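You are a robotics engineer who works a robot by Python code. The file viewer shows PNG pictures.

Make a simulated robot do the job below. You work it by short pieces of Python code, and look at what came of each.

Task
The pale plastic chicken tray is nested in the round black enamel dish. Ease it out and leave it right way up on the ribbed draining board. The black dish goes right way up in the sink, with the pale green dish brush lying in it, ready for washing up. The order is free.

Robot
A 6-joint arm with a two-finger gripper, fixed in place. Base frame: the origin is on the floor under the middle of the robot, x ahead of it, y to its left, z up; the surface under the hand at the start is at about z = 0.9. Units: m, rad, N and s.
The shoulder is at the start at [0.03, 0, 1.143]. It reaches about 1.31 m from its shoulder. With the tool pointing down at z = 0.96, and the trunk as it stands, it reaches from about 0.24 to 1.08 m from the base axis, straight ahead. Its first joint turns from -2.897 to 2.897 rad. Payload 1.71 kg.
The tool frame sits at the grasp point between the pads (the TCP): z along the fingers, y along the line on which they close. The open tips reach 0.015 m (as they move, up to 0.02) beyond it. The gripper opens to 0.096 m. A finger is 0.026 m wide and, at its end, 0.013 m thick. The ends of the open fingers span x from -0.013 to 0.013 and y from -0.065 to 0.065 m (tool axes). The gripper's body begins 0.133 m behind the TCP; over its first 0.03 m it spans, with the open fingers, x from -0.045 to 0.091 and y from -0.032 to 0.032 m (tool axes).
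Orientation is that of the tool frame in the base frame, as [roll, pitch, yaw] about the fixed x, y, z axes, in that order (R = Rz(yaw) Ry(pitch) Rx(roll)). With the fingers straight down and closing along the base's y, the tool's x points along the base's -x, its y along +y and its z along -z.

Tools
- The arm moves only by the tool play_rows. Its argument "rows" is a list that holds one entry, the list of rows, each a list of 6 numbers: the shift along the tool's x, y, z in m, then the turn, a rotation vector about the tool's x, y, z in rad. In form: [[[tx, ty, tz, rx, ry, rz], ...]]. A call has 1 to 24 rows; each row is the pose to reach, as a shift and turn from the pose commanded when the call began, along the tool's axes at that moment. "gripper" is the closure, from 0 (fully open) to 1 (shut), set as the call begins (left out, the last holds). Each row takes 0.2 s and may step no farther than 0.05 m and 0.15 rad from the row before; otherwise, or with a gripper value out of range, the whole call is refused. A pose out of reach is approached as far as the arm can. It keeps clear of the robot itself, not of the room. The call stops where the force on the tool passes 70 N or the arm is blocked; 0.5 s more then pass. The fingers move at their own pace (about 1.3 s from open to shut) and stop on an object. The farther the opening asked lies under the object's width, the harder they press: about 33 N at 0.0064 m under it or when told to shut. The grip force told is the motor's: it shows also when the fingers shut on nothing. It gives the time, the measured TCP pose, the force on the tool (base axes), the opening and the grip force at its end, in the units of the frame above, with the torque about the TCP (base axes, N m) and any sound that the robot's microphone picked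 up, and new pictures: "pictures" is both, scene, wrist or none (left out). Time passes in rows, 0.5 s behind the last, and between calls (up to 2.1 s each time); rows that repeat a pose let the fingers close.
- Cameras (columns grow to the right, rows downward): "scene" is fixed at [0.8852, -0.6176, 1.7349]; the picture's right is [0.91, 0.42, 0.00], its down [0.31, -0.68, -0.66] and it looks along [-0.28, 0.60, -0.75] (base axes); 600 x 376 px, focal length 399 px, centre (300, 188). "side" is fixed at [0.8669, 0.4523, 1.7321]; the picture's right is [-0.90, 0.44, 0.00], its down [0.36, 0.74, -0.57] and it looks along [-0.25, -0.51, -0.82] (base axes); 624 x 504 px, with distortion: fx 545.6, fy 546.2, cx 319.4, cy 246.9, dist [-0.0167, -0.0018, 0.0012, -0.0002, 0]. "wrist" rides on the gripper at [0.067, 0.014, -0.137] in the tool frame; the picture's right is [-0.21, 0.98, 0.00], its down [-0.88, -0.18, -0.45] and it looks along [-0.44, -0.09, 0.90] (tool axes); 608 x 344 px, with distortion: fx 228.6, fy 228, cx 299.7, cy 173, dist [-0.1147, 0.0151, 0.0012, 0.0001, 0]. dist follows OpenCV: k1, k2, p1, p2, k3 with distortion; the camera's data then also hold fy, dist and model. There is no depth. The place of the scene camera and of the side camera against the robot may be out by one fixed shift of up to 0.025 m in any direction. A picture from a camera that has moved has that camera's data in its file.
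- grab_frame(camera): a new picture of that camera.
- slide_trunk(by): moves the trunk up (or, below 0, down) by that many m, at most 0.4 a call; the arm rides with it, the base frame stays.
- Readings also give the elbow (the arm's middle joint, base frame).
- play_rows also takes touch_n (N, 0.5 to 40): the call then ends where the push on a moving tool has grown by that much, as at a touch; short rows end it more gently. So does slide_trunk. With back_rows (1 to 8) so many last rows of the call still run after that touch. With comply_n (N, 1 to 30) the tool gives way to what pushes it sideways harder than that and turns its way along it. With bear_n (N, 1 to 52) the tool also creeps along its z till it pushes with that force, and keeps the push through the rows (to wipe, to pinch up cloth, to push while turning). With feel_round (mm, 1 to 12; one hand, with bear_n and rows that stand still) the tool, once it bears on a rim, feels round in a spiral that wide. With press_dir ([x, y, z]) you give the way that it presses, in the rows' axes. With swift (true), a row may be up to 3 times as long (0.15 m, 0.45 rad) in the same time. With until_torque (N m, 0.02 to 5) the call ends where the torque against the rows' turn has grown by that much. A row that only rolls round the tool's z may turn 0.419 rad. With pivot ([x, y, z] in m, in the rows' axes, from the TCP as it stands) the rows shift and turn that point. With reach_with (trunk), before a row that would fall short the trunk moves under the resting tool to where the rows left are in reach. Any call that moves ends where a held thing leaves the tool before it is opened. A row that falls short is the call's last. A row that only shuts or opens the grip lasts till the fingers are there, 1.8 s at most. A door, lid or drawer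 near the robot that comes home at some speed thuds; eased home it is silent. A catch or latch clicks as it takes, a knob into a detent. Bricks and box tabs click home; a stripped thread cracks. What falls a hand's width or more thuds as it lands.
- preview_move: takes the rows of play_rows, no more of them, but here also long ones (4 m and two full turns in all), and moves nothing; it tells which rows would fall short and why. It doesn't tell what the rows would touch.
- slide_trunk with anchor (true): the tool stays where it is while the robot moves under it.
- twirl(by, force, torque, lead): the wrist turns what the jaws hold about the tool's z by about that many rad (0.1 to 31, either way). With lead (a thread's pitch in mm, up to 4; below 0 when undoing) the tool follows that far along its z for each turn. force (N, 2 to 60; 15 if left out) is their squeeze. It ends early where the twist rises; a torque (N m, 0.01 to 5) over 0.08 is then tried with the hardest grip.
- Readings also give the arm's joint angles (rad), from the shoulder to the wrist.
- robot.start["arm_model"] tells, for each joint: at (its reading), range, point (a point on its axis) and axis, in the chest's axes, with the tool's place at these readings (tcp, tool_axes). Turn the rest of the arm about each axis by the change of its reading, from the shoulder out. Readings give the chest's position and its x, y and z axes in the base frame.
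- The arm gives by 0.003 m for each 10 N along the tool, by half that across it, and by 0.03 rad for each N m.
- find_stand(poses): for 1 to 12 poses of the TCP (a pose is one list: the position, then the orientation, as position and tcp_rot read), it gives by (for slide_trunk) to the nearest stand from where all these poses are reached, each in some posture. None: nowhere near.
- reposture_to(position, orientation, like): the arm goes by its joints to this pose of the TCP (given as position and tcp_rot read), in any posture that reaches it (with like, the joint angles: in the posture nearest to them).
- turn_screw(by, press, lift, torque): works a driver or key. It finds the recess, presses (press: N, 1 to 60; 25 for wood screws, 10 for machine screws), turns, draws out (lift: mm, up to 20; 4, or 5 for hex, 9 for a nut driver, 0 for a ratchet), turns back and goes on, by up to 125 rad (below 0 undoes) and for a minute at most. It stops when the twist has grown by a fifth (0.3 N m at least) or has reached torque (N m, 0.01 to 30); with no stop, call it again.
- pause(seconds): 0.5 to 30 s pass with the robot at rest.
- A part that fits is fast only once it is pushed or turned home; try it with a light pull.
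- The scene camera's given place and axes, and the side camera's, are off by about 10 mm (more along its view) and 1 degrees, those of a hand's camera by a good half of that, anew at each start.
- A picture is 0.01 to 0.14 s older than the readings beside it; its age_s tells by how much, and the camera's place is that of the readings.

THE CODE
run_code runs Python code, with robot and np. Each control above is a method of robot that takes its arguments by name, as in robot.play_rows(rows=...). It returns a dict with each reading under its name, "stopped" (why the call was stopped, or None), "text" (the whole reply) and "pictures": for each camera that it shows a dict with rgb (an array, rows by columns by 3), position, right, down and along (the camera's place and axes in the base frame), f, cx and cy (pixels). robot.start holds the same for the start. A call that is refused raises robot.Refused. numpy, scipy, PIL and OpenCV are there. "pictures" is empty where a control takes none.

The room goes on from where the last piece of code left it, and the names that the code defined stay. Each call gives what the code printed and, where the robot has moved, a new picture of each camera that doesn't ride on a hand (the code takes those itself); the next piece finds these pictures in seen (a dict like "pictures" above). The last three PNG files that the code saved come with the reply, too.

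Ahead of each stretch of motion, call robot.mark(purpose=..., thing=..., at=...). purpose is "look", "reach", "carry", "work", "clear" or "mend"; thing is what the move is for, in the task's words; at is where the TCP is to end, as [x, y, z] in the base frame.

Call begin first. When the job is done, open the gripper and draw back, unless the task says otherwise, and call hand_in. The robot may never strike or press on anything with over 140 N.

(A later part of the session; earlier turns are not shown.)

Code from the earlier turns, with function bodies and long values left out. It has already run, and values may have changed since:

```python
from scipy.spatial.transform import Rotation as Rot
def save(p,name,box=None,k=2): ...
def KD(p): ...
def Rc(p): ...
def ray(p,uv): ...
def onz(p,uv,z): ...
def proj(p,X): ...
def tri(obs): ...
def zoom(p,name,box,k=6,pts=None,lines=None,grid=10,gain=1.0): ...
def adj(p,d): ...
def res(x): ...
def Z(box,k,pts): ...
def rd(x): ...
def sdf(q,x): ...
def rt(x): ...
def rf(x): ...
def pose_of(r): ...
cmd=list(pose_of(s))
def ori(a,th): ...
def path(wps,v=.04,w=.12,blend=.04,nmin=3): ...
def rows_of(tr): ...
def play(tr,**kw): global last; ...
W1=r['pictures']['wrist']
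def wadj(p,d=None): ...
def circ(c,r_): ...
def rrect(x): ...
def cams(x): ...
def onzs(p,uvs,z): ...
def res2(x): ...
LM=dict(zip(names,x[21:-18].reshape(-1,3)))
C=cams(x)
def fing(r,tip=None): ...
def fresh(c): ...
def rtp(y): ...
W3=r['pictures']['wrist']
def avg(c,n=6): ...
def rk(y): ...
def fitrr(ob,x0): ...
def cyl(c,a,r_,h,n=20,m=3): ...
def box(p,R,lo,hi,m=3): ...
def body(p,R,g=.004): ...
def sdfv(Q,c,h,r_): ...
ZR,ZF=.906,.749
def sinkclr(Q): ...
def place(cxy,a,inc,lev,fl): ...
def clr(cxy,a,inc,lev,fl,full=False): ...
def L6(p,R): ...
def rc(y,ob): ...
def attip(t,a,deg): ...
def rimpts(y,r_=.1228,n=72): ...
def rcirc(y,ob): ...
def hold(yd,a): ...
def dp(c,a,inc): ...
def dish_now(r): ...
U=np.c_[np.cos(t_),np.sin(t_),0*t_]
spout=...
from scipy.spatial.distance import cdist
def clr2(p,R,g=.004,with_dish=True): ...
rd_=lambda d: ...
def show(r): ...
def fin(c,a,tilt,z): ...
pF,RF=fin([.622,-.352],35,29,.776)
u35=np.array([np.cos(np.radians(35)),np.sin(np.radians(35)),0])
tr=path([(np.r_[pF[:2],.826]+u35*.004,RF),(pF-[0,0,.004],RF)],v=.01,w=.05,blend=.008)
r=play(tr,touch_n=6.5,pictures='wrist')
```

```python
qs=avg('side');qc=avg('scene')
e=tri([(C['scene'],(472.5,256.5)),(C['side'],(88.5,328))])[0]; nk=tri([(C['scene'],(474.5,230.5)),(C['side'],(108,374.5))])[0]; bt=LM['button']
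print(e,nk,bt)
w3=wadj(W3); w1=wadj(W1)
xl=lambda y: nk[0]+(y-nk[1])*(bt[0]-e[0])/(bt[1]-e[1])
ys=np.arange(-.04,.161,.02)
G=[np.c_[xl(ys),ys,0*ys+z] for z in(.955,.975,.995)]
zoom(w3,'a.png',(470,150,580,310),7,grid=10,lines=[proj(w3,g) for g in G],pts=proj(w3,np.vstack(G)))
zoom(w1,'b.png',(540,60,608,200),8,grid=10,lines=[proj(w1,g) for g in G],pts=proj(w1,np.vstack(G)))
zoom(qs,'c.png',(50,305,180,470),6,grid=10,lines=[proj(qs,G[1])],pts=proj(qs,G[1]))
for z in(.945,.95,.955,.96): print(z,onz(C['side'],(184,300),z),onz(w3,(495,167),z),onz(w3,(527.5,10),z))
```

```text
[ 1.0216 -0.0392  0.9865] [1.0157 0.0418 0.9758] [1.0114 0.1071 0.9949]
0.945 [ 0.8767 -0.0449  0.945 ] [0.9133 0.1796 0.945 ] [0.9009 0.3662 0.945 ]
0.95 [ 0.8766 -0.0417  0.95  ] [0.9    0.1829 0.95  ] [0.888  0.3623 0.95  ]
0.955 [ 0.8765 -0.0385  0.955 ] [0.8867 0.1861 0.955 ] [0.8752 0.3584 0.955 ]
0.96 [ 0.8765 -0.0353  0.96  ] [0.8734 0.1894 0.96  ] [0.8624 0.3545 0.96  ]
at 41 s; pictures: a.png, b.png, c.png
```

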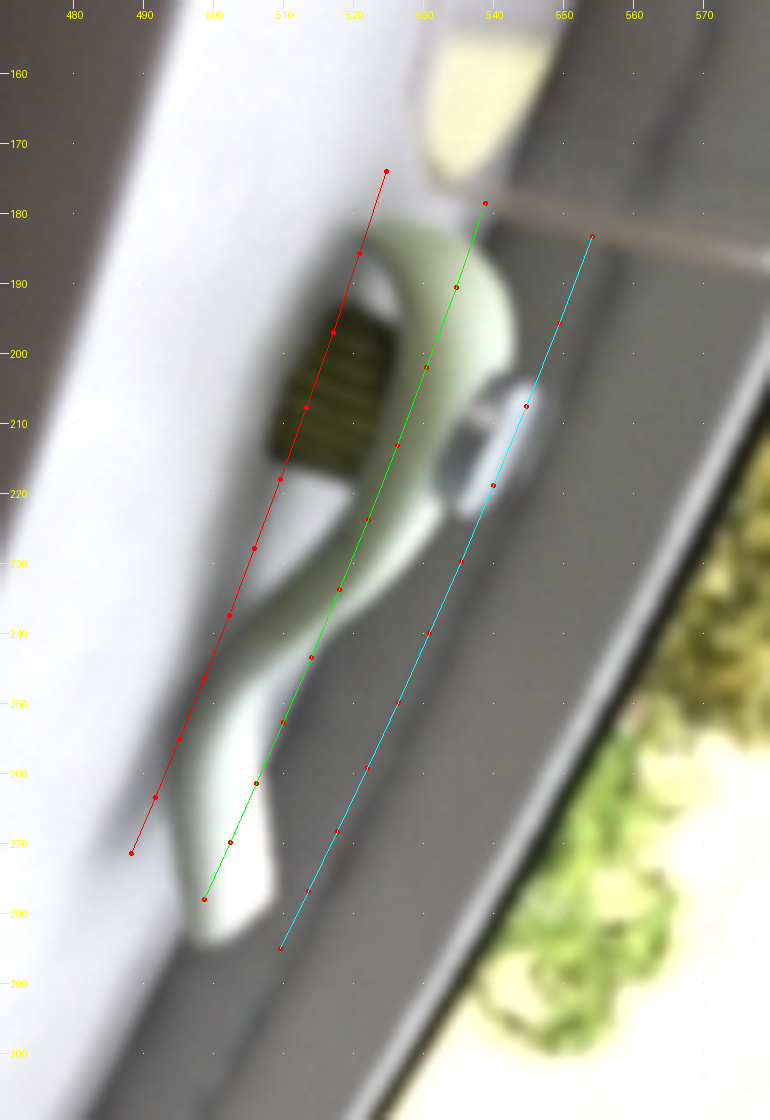

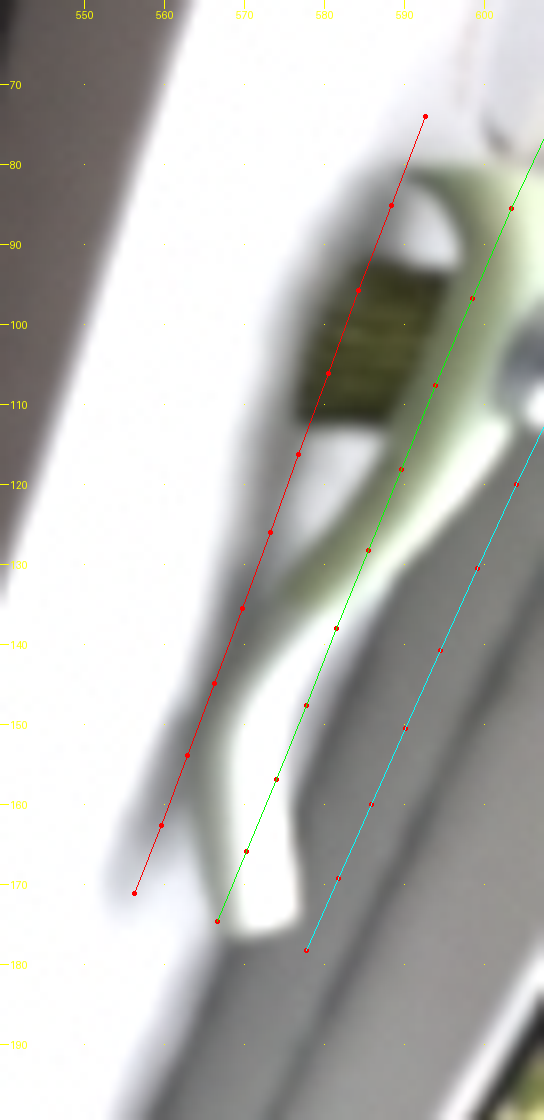

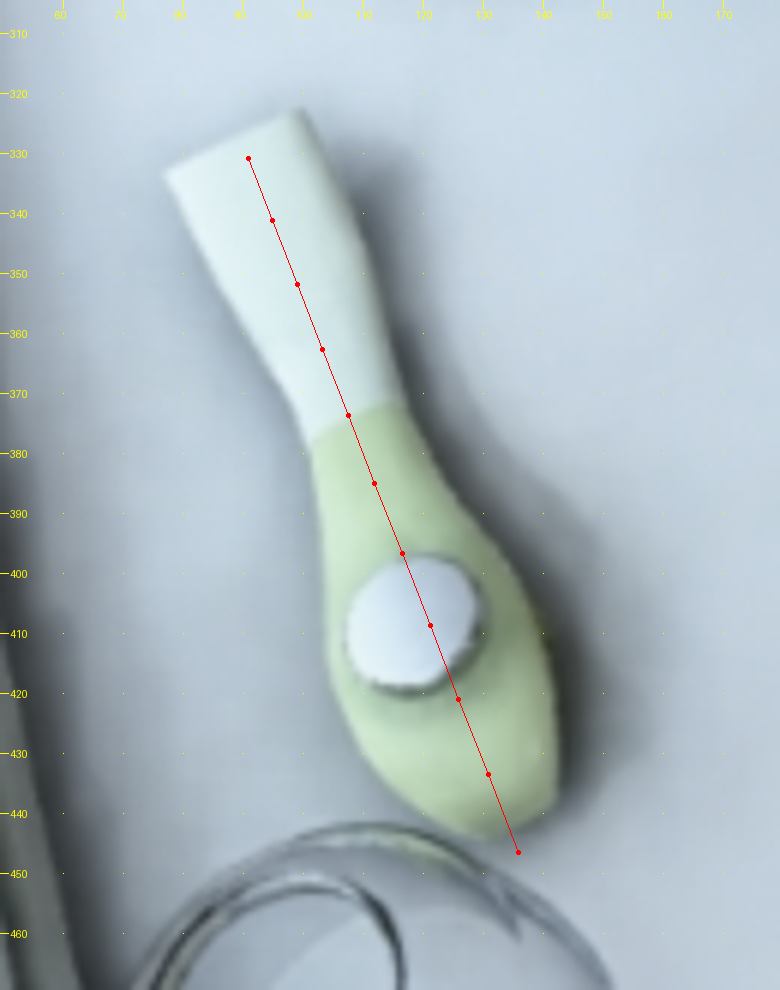

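```python
aB=.07; RB=ori(aB,0); gB=np.array([1.0153,.048,.980]); preB=gB+[0,0,.06]
p0=cmd[0].copy()
tr1=[(p0+RF.apply([0,y_,z_]),RF) for y_,z_ in[(.0005,-.002),(.001,-.004),(.001,-.008),(0,-.018),(0,-.03)]]
sv=list(cmd); cmd[:]=list(tr1[-1])
tr2=path([([.51,-.39,.97],ori(.45,.3)),([.60,-.11,1.05],ori(.25,.15)),([.96,.04,1.075],RB),(preB,RB)],v=.043,blend=.06)
soap=np.linspace([.935,-.09,.96],[.935,-.09,1.07],8)
for p,R in tr2:
    d=clr2(p,R,.05,False); Q=np.vstack([l for v in body(p,R,.05).values() for l in v]); print(p,min(rd_(d).values()),rd_(d)['tap'],round(cdist(Q,soap).min()-.04,3),round(Q[:,0].max(),3))
cmd[:]=sv
pv=robot.preview_move(rows=rows_of(tr2[-23:]+[(gB,RB)]))['text']; print(len(tr2),pv)
```

```text
[ 0.5171 -0.4297  0.8168] 30 223 0.477 0.553
[ 0.5159 -0.4226  0.8442] 55 205 0.467 0.552
[ 0.514  -0.412   0.8853] 67 179 0.455 0.552
[ 0.5126 -0.4002  0.9252] 77 154 0.445 0.551
[ 0.5153 -0.3806  0.9567] 88 131 0.431 0.555
[ 0.5226 -0.3518  0.9786] 106 112 0.408 0.563
[ 0.5343 -0.3145  0.9916] 101 101 0.379 0.575
[ 0.5468 -0.2755  1.0027] 104 104 0.35 0.588
[ 0.5593 -0.2365  1.0139] 107 108 0.323 0.6
[ 0.5719 -0.1975  1.025 ] 111 122 0.298 0.613
[ 0.5848 -0.1588  1.036 ] 123 146 0.276 0.626
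[ 0.6043 -0.1257  1.045 ] 133 169 0.251 0.646
[ 0.6323 -0.1     1.0512] 140 150 0.221 0.674
[ 0.6687 -0.0814  1.0548] 128 128 0.185 0.711
[ 0.7078 -0.0651  1.0575] 112 112 0.147 0.75
[ 0.747  -0.0488  1.0602] 109 109 0.111 0.789
[ 0.7861 -0.0325  1.0629] 119 119 0.08 0.828
[ 0.8252 -0.0162  1.0656] 128 128 0.057 0.867
[0.8643 0.0001 1.0684] 140 140 0.05 0.906
[0.9034 0.0164 1.0711] 162 162 0.061 0.945
[0.9418 0.0305 1.0688] 162 187 0.072 0.984
[0.9795 0.0421 1.0608] 155 213 0.079 1.021
[1.0034 0.0463 1.0475] 142 228 0.087 1.045
[1.0153 0.048  1.04  ] 134 236 0.091 1.057
24 every row is in reach
at 41 s; pictures: scene, side
```

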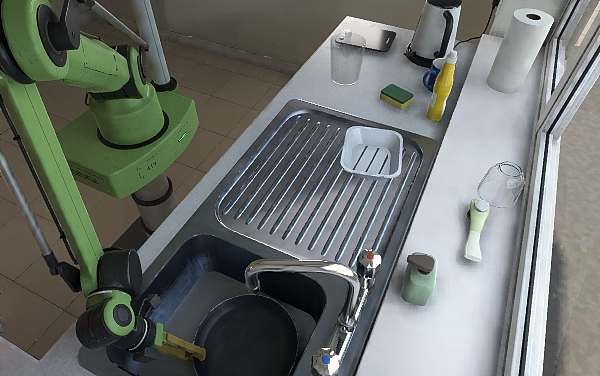

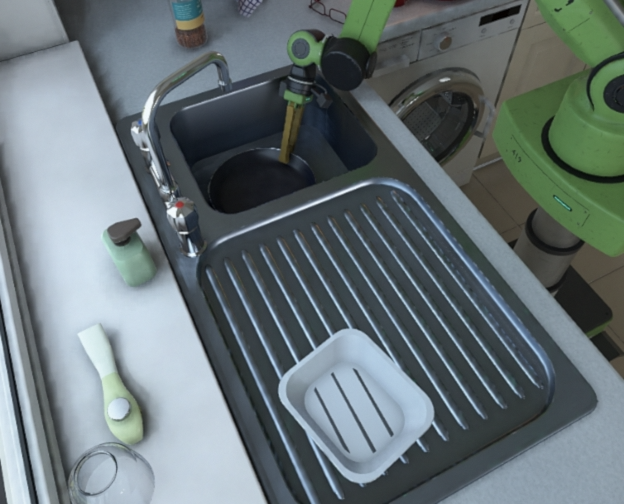

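```python
robot.mark(purpose='clear',thing='round black enamel dish',at=list(map(float,tr1[-1][0])))
r=play(tr1,gripper=.82,pictures='wrist'); r15=r
if not r['stopped'] and np.linalg.norm(r['wrist_force'])<2 and r['finger_force']<2 and np.linalg.norm(r['ft_torque'])<.1:
    robot.mark(purpose='reach',thing='pale green dish brush',at=list(map(float,gB)))
    r=play(tr2,gripper=.48,pictures='wrist'); r16=r
    w=wadj(r['pictures']['wrist'])
    fake=dict(position=gB,tcp_rot=RB.as_euler('xyz'),grip_width=r['grip_width'])
    zoom(w,'a.png',(150,0,480,300),3.5,grid=20,lines=[proj(w,G[1])]+[proj(w,l) for l in fing(fake)[0:3:2]],pts=proj(w,G[1]))
```

```text
time: 42.6
position: [0.5165, -0.4333, 0.8033]
tcp_rot: [2.635, -0.003, 2.183]
wrist_force: [-0.2, -0.7, 0.9]
ft_torque: [0.0, -0.01, 0.01]
grip_width: 0.0168
finger_force: 0.0
joint angles: [0.935, 0.862, 0.0, 2.819, 0.518, 1.555, 0.016]
elbow: [0.2544, -0.3052, 1.4645]
joints allow a turn about the tool's z of: [2.967, -2.967]
trunk travel left (down, up): [-0.31, 0.08]
chest position: [0.0179, -0.0002, 1.1424]
chest axes: [[0.9999, 0.0, -0.0156], [0.0, 1.0, 0.0001], [0.0156, -0.0001, 0.9999]]
stopped None rows 5 cmd [ 0.5178 -0.4332  0.8031] [2.6354 0.     2.1817]
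time: 48.3
position: [1.0153, 0.0494, 1.041]
tcp_rot: [3.141, 0.007, 1.644]
wrist_force: [-0.7, 0.1, 0.6]
ft_torque: [0.01, 0.04, -0.01]
grip_width: 0.05
finger_force: 0.1
joint angles: [-0.052, 0.991, 0.0, 1.805, -0.007, 1.553, 1.55]
elbow: [0.4459, 0.0215, 1.4167]
joints allow a turn about the tool's z of: [1.396, -4.538]
trunk travel left (down, up): [-0.31, 0.08]
chest position: [0.0184, 0.0, 1.1424]
chest axes: [[0.9999, 0.0, -0.016], [0.0, 1.0, 0.0], [0.016, 0.0, 0.9999]]
stopped None rows 24 cmd [1.0153 0.048  1.04  ] [3.1416 0.     1.6408]
at 48 s; pictures: scene, side, a.png
```

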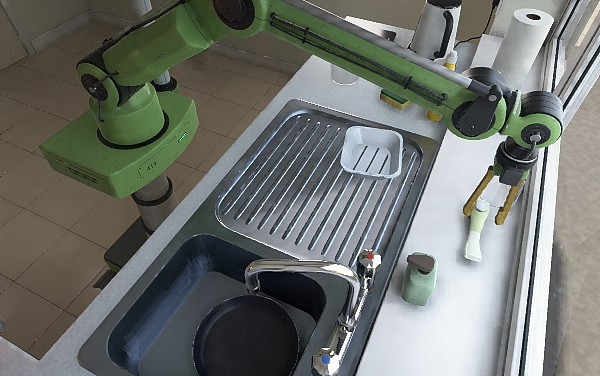

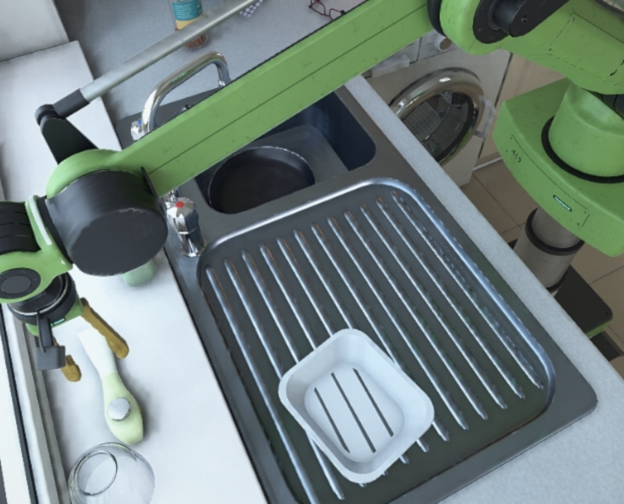

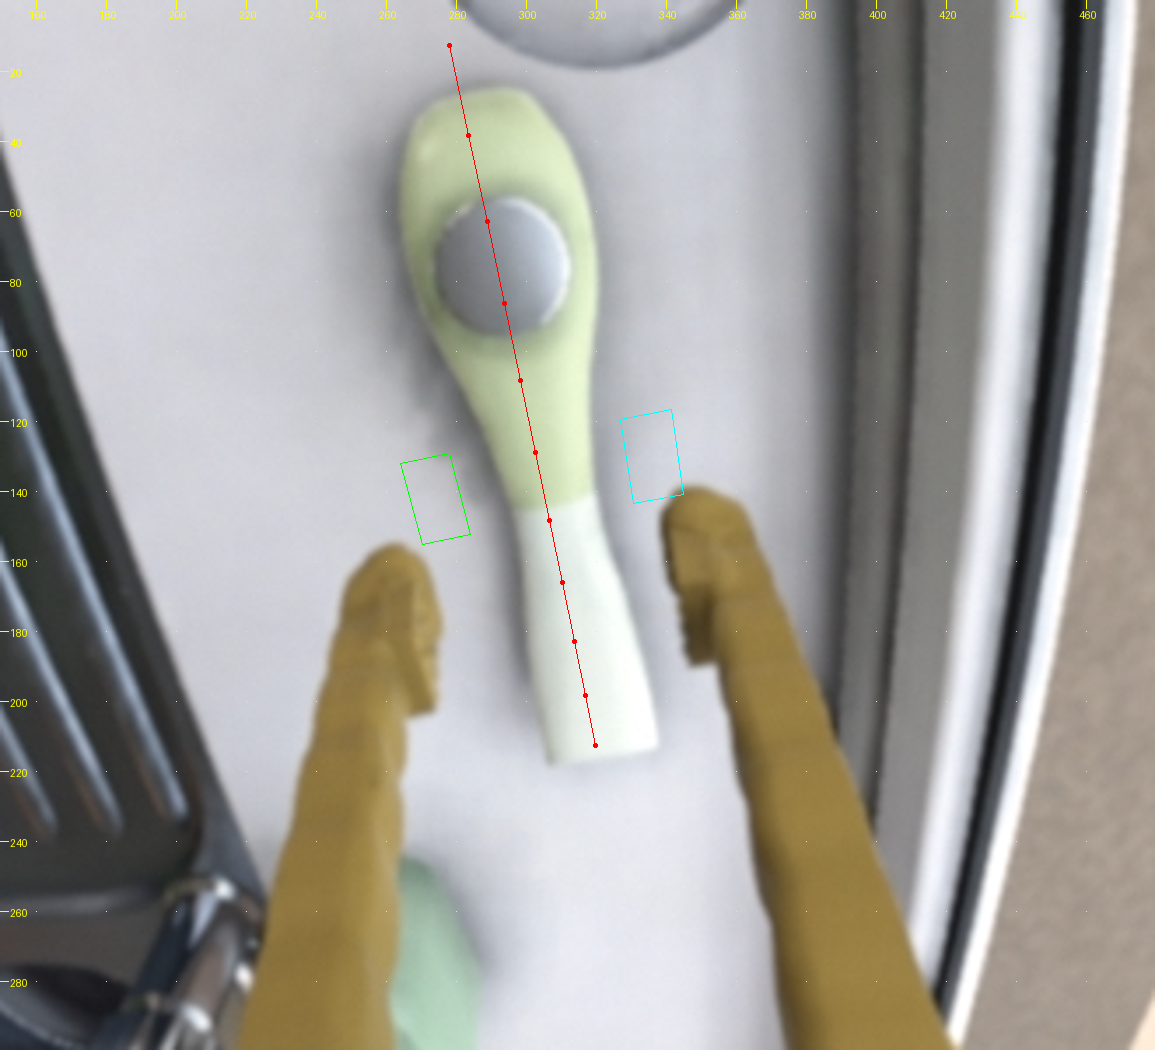

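```python
nk2=tri([(C['scene'],(474.5,230.5)),(C['side'],(108,374.5)),(w,(308.5,144.5))]); print(nk2,tri([(C['scene'],(480.5,204.8)),(C['side'],(118.3,408.3)),(w,(292.7,76))]))
gB=np.array([1.0172,.046,.979])
robot.mark(purpose='reach',thing='pale green dish brush',at=list(map(float,gB)))
r=play(path([(gB,RB)],v=.016),pictures='wrist')
save(r['pictures']['wrist'],'a.png',(170,0,450,300),3)
if np.linalg.norm(r['wrist_force'])<5:
    r=play([tuple(cmd)],gripper=1,pictures='wrist'); r17=r; save(r['pictures']['wrist'],'b.png',(170,0,450,300),3)
zoom(avg('scene',3),'c.png',(430,150,550,280),8,grid=20)
```

```text
(array([1.0167, 0.0425, 0.9749]), [0.0005, 0.0016, 0.0019]) (array([1.0122, 0.1082, 0.9946]), [0.0006, 0.0017, 0.0017])
time: 49.9
position: [1.0165, 0.0479, 0.9799]
tcp_rot: [3.141, 0.007, 1.644]
wrist_force: [0.6, 0.4, -0.7]
ft_torque: [0.0, 0.0, 0.0]
grip_width: 0.05
finger_force: 0.0
joint angles: [-0.051, 1.04, 0.0, 1.897, -0.007, 1.553, 1.55]
elbow: [0.4585, 0.0234, 1.395]
joints allow a turn about the tool's z of: [1.396, -4.538]
trunk travel left (down, up): [-0.31, 0.08]
chest position: [0.0184, 0.0, 1.1424]
chest axes: [[0.9999, 0.0, -0.016], [0.0, 1.0, -0.0001], [0.016, 0.0001, 0.9999]]
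stopped None rows 6 cmd [1.0172 0.046  0.979 ] [3.1416 0.     1.6408]
time: 51.0
position: [1.017, 0.047, 0.9792]
tcp_rot: [-3.141, 0.006, 1.646]
wrist_force: [-0.7, 0.0, 0.4]
mean force: [-0.09, 0.04, -0.26]
ft_torque: [0.03, 0.02, 0.03]
grip_width: 0.0245
finger_force: 33.1
joint angles: [-0.051, 1.044, 0.0, 1.894, -0.005, 1.557, 1.548]
elbow: [0.4568, 0.0224, 1.3937]
joints allow a turn about the tool's z of: [1.396, -4.538]
trunk travel left (down, up): [-0.31, 0.08]
chest position: [0.0183, 0.0, 1.1424]
chest axes: [[0.9999, 0.0, -0.0159], [0.0, 1.0, 0.0], [0.0159, 0.0, 0.9999]]
stopped None rows 1 cmd [1.0172 0.046  0.979 ] [3.1416 0.     1.6408]
at 51 s; pictures: scene, side, a.png, b.png, c.png
```

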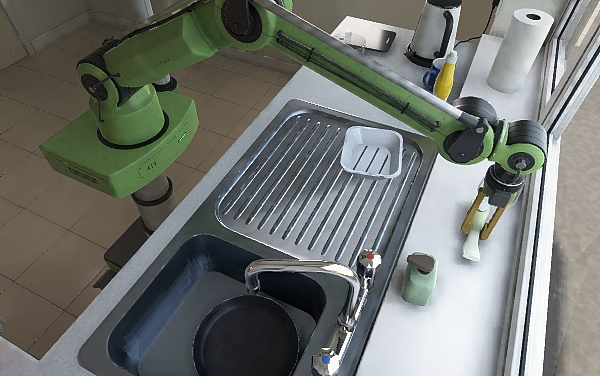

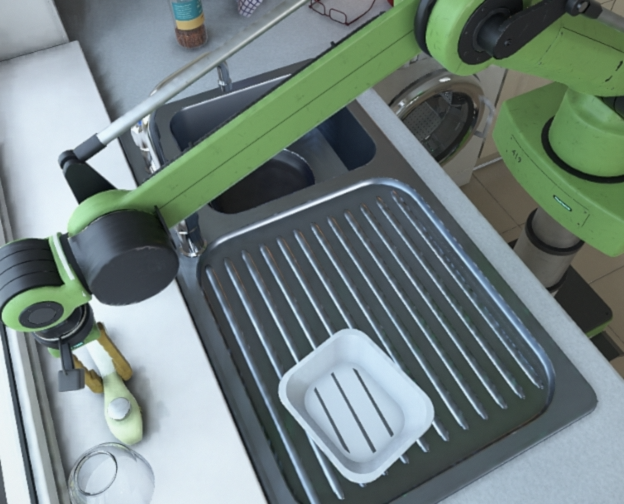

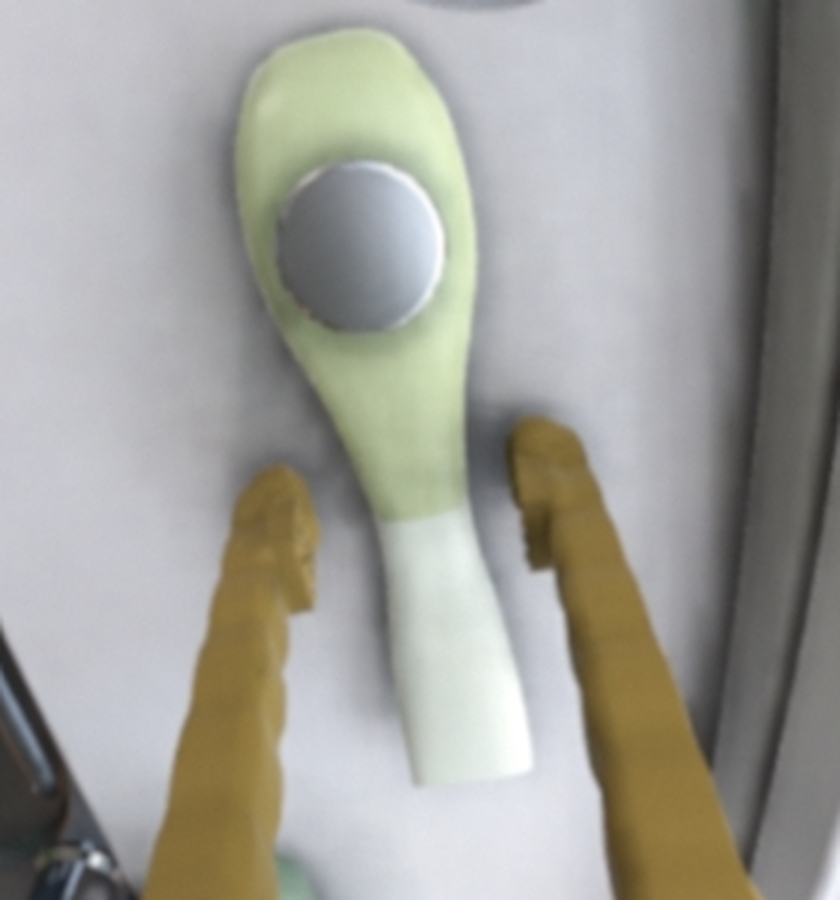

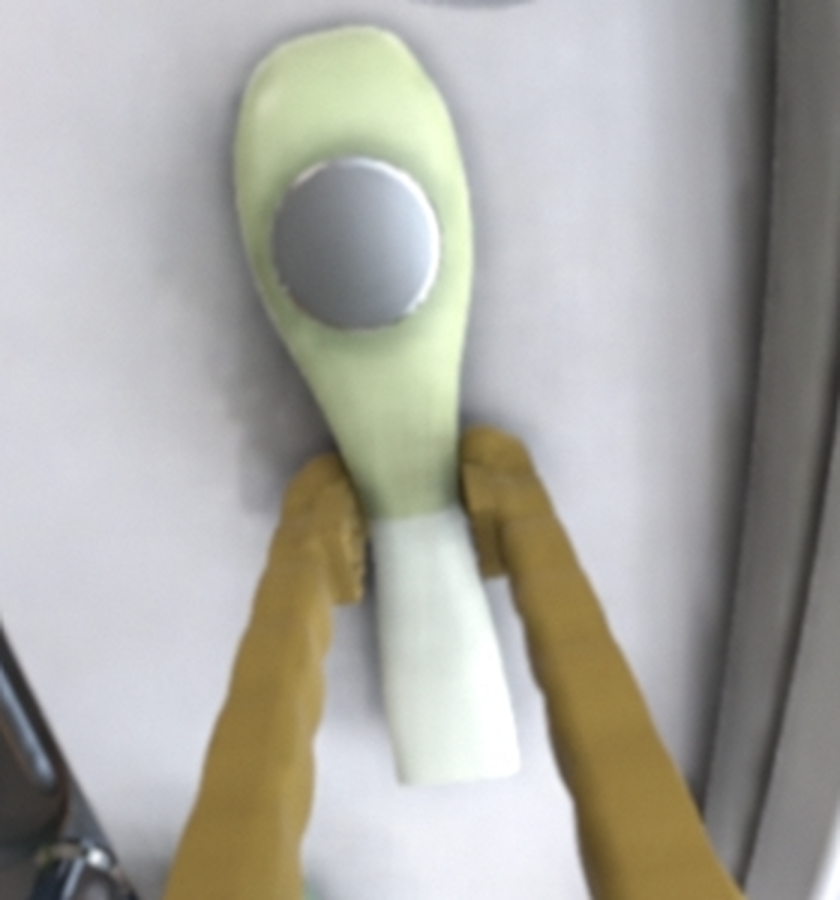

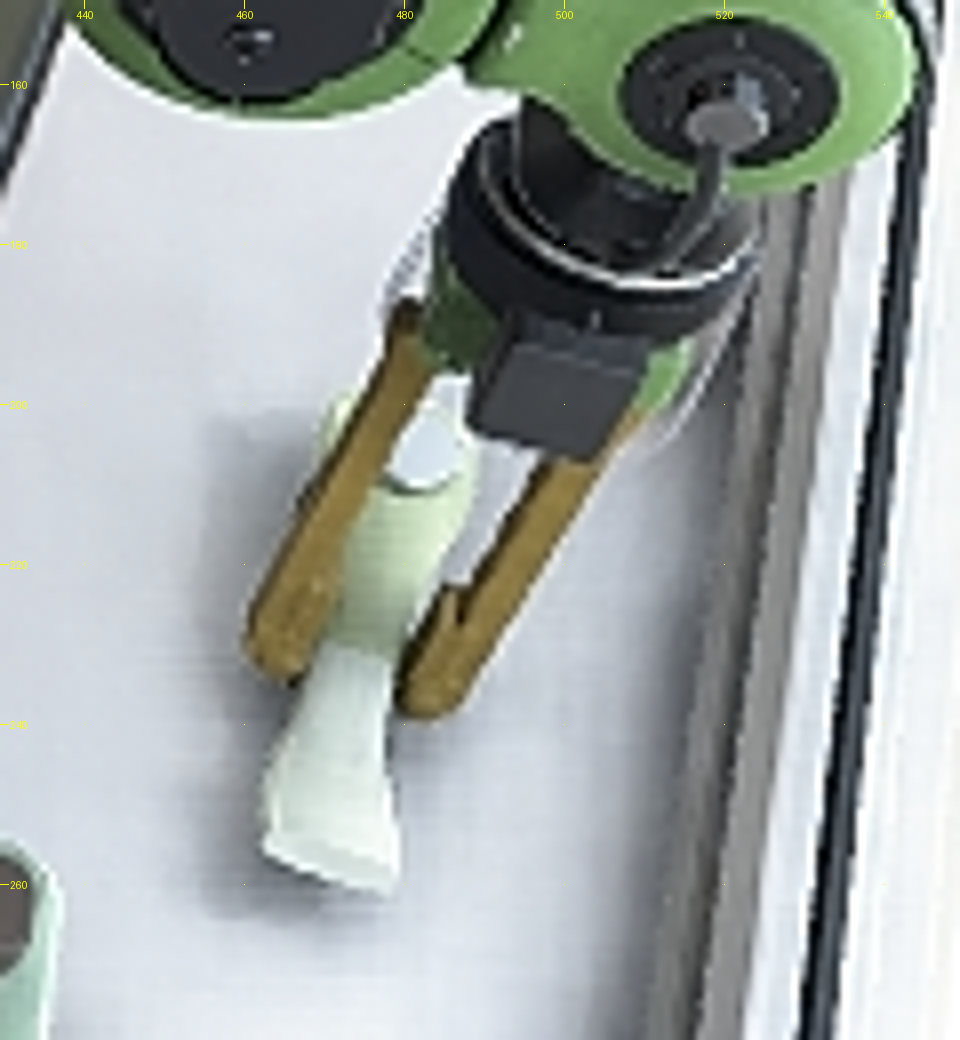

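```python
print('soap top',tri([(C['scene'],(425,261)),(C['side'],(118,230))]),tri([(C['scene'],(408.5,256.5)),(C['side'],(138,219.5))]))
robot.mark(purpose='carry',thing='pale green dish brush',at=[.6,-.363,.777])
r=play(path([(gB+[-.004,0,.045],RB)],v=.014),pictures='wrist'); r18=r
save(r['pictures']['wrist'],'a.png',(170,0,450,300),3)
cD=np.array([.624,-.354,.776])
qc=avg('scene',3); zoom(qc,'b.png',(150,250,340,376),6,gain=1.6,grid=20,lines=[proj(qc,circ(cD,.123))])
w=wadj(r15['pictures']['wrist']); zoom(w,'c.png',(260,0,520,260),4,gain=1.4,grid=20,lines=[proj(w,circ(cD,.123))])
```

```text
soap top (array([ 0.927 , -0.1416,  1.0535]), [0.0006, 0.0006]) (array([ 0.8943, -0.1463,  1.0544]), [0.0015, 0.0015])
time: 52.5
position: [1.013, 0.0457, 1.0251]
tcp_rot: [3.141, 0.006, 1.646]
wrist_force: [0.2, -0.6, -0.7]
ft_torque: [-0.01, 0.0, -0.03]
grip_width: 0.0245
finger_force: 32.8
joint angles: [-0.049, 0.997, 0.0, 1.838, -0.007, 1.555, 1.548]
elbow: [0.4476, 0.0204, 1.4137]
joints allow a turn about the tool's z of: [1.396, -4.538]
trunk travel left (down, up): [-0.31, 0.08]
chest position: [0.0182, -0.0001, 1.1425]
chest axes: [[0.9999, 0.0, -0.0158], [0.0, 1.0, 0.0], [0.0158, 0.0, 0.9999]]
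stopped None rows 6 cmd [1.0132 0.046  1.024 ] [3.1416 0.     1.6408]
at 53 s; pictures: scene, side, a.png, b.png, c.png
```

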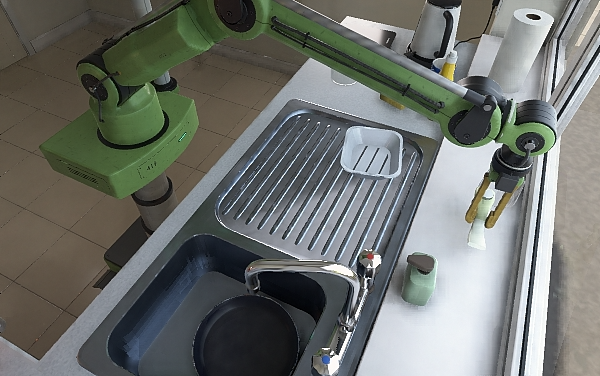

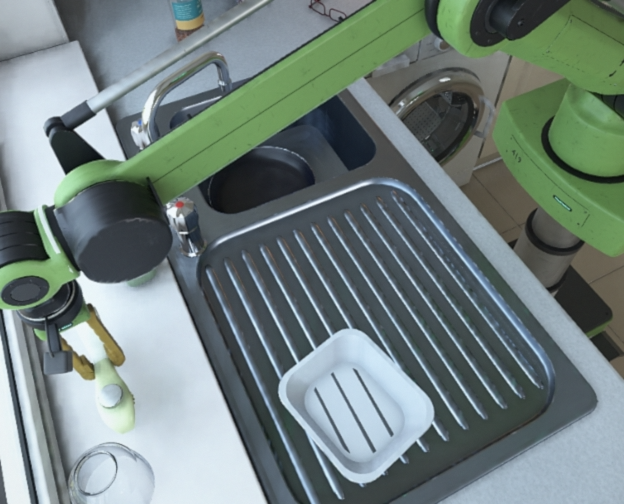

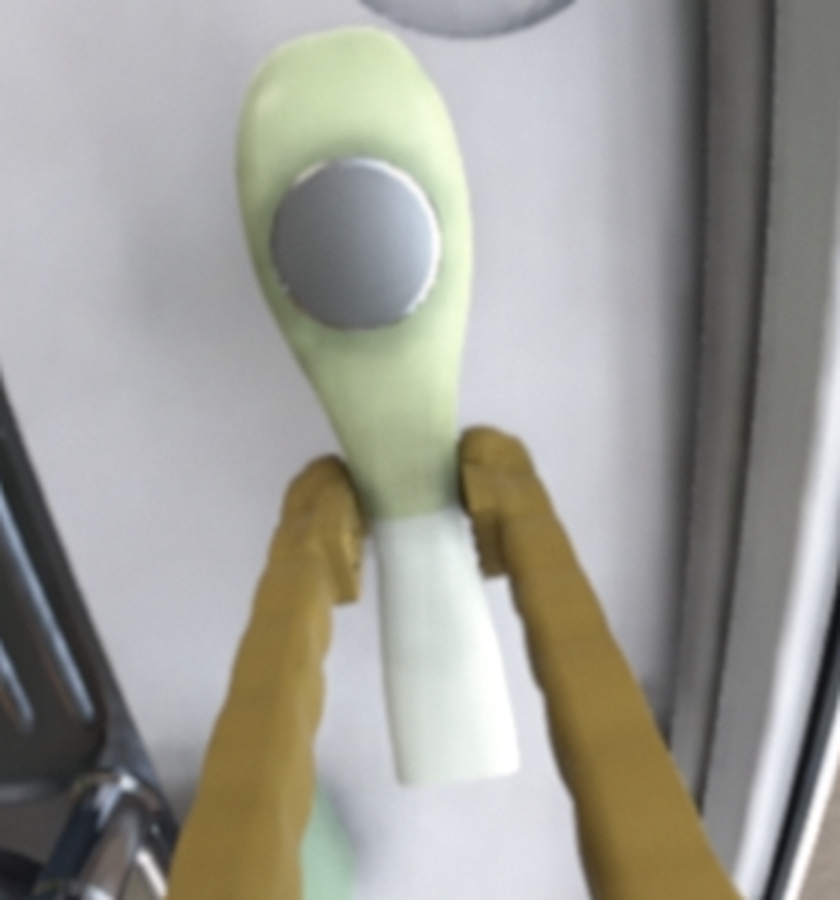

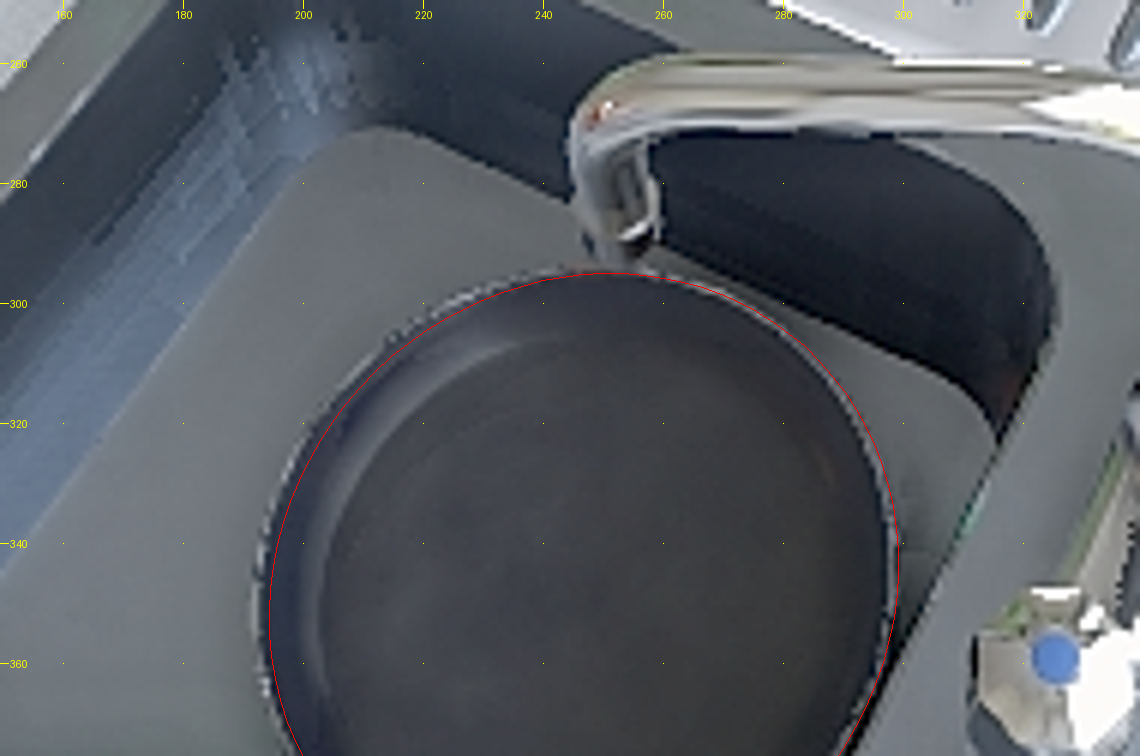

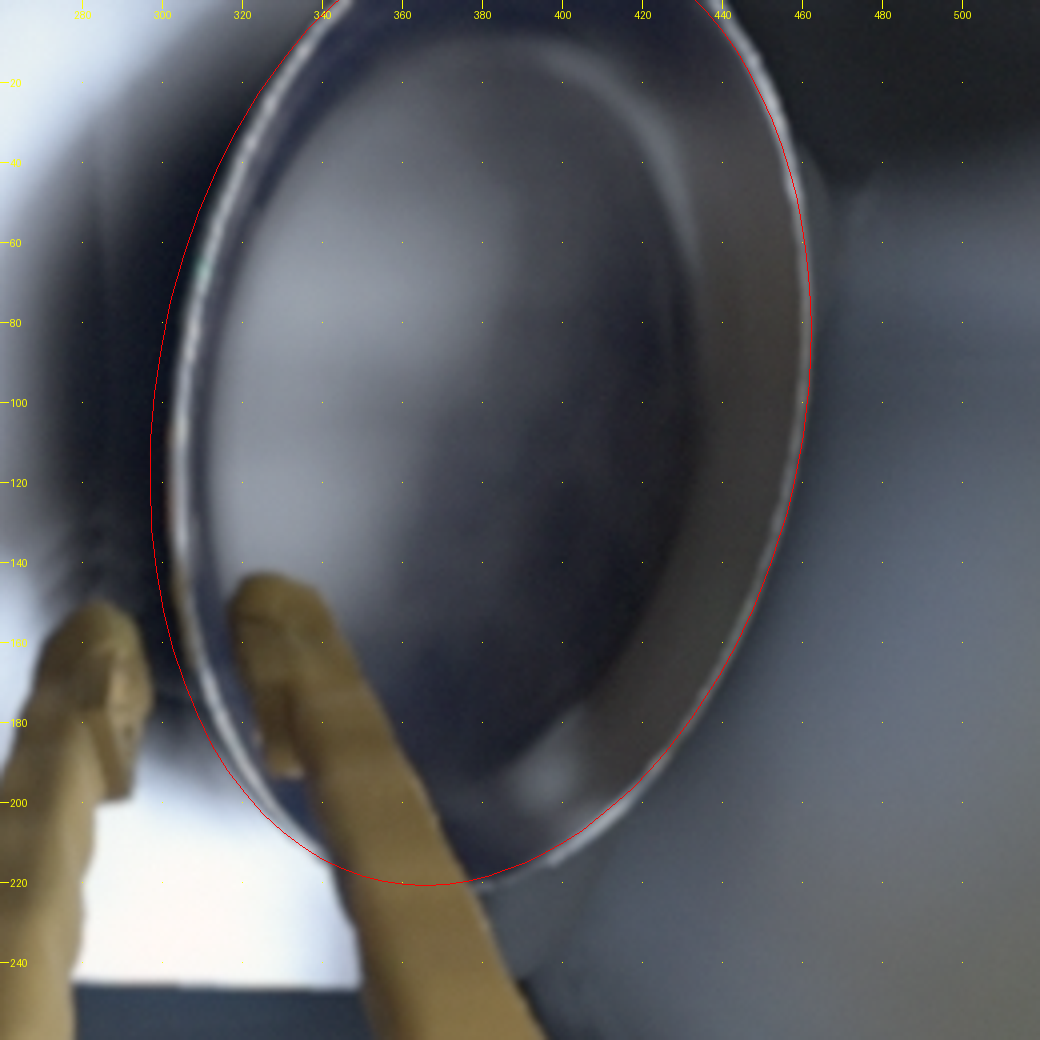

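```python
RE=ori(-.25,np.radians(8)); pE=np.array([.600,-.360,.777])
bl=np.array([[x_,y_,z_] for x_ in np.linspace(-.09,.105,14) for y_ in(-.025,.025) for z_ in(-.015,.023)])
soap=np.linspace([.927,-.14,.96],[.927,-.14,1.055],8)
tr=path([([.93,.04,1.05],RB),([.61,-.06,1.01],ori(-.1,.1)),([.535,-.345,.975],ori(-.25,.17)),([.565,-.358,.85],ori(-.25,.17)),(pE+[-.002,0,.04],RE),(pE+[0,0,.014],RE)],v=.042,blend=.04)
for p,R in tr:
    d=clr2(p,R,.03,False); Q=p+R.apply(bl); print(p,min(rd_(d).values()),rd_(d)['tap'],'brush',round(sinkclr(Q).min(),3),round(cdist(Q,soap).min()-.04,3),round(cdist(Q,spout).min()-.03,3),round(cdist(Q,circ([.623,-.353,.778],.122)).min(),3))
print(len(tr),rd_(clr2(pE,RE,.04,False)),robot.preview_move(rows=rows_of(tr[-23:]+[(pE-[0,0,.008],RE)]))['text'])
```

```text
[0.9999 0.045  1.0282] 122 231 brush 0.099 0.068 0.167 0.417
[0.9732 0.0431 1.0365] 130 214 brush 0.107 0.056 0.145 0.404
[0.9333 0.0381 1.0451] 139 192 brush 0.116 0.048 0.114 0.384
[0.8934 0.0285 1.0454] 139 172 brush 0.116 0.04 0.084 0.358
[0.8536 0.0161 1.0405] 134 156 brush 0.111 0.041 0.061 0.329
[0.8138 0.0037 1.0355] 128 145 brush 0.105 0.062 0.051 0.303
[ 0.774  -0.0087  1.0305] 123 132 brush 0.1 0.095 0.041 0.28
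[ 0.7342 -0.0212  1.0255] 118 130 brush 0.095 0.132 0.055 0.261
[ 0.6944 -0.0336  1.0206] 112 141 brush 0.09 0.171 0.085 0.245
[ 0.6546 -0.046   1.0156] 107 161 brush 0.084 0.212 0.122 0.234
[ 0.6208 -0.0642  1.0106] 102 179 brush 0.079 0.245 0.155 0.223
[ 0.6009 -0.0956  1.0057] 96 187 brush 0.074 0.262 0.147 0.21
[ 0.5901 -0.1357  1.0007] 91 170 brush 0.069 0.267 0.118 0.199
[ 0.5795 -0.1761  0.9957] 86 143 brush 0.064 0.27 0.098 0.192
[ 0.5688 -0.2164  0.9908] 81 124 brush 0.058 0.272 0.09 0.187
[ 0.5582 -0.2567  0.9858] 85 106 brush 0.053 0.281 0.095 0.181
[ 0.5476 -0.297   0.9809] 96 96 brush 0.048 0.294 0.1 0.176
[ 0.5405 -0.3311  0.9697] 97 97 brush 0.044 0.307 0.106 0.165
[ 0.5432 -0.348   0.9416] 96 96 brush 0.041 0.311 0.121 0.137
[ 0.5527 -0.3526  0.9015] 91 91 brush 0.042 0.309 0.148 0.097
[ 0.5653 -0.3565  0.8624] 76 76 brush 0.043 0.306 0.177 0.058
[ 0.5844 -0.3591  0.8272] 53 53 brush 0.043 0.299 0.176 0.023
[ 0.5988 -0.36    0.8049] 38 38 brush 0.042 0.296 0.172 0.011
[ 0.6   -0.36   0.791] 40 40 brush 0.041 0.3 0.178 0.018
24 {'pitch': 139, 'roll': 122, 'fore': 81, 'link': 130, 'cam': 65, 'body': 130, 'servo': 131, 'fing': 124, 'tap': 47} every row is in reach
at 53 s; pictures: scene, side
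```

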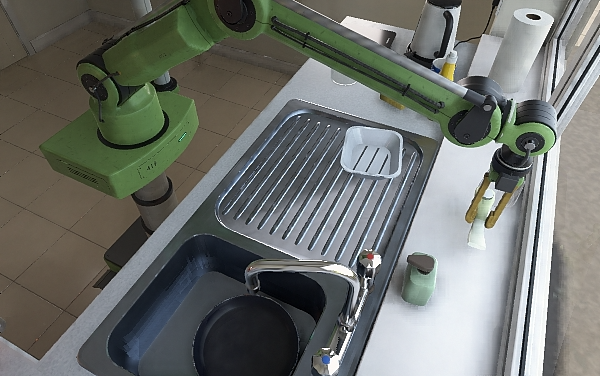

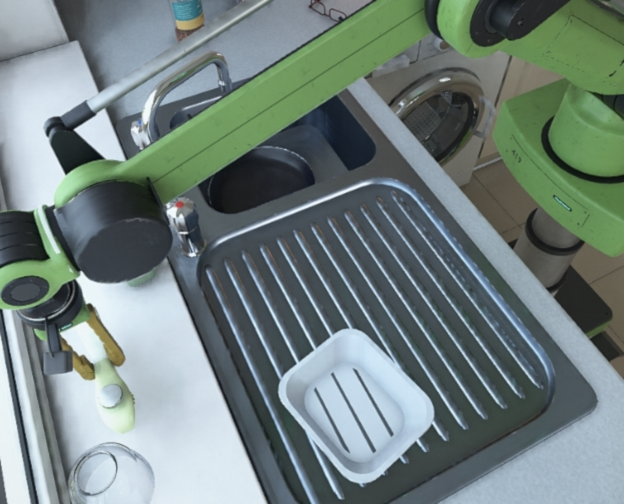

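```python
robot.mark(purpose='carry',thing='pale green dish brush',at=list(map(float,pE)))
r=play(tr,pictures='wrist'); r19=r
w=wadj(r['pictures']['wrist']); zoom(w,'a.png',(130,0,520,300),3,gain=1.3,grid=20)
zoom(avg('scene',3),'b.png',(100,160,380,376),4,gain=1.5,grid=20)
zoom(avg('side',3),'c.png',(140,0,420,240),4,gain=1.5,grid=20)
```

```text
time: 57.8
position: [0.6, -0.3583, 0.7909]
tcp_rot: [2.999, 0.0, 1.324]
wrist_force: [-0.1, 0.3, -1.0]
ft_torque: [-0.04, 0.0, -0.01]
grip_width: 0.0245
finger_force: 33.0
joint angles: [0.592, 0.824, 0.0, 2.791, 0.056, 1.424, 1.223]
elbow: [0.3336, -0.2049, 1.4836]
joints allow a turn about the tool's z of: [1.745, -4.189]
trunk travel left (down, up): [-0.31, 0.08]
chest position: [0.018, -0.0002, 1.1425]
chest axes: [[0.9999, 0.0, -0.0157], [0.0, 1.0, 0.0001], [0.0157, -0.0001, 0.9999]]
stopped None rows 24 cmd [ 0.6   -0.36   0.791] [3.002  0.     1.3208]
at 58 s; pictures: scene, side, a.png, b.png, c.png
```

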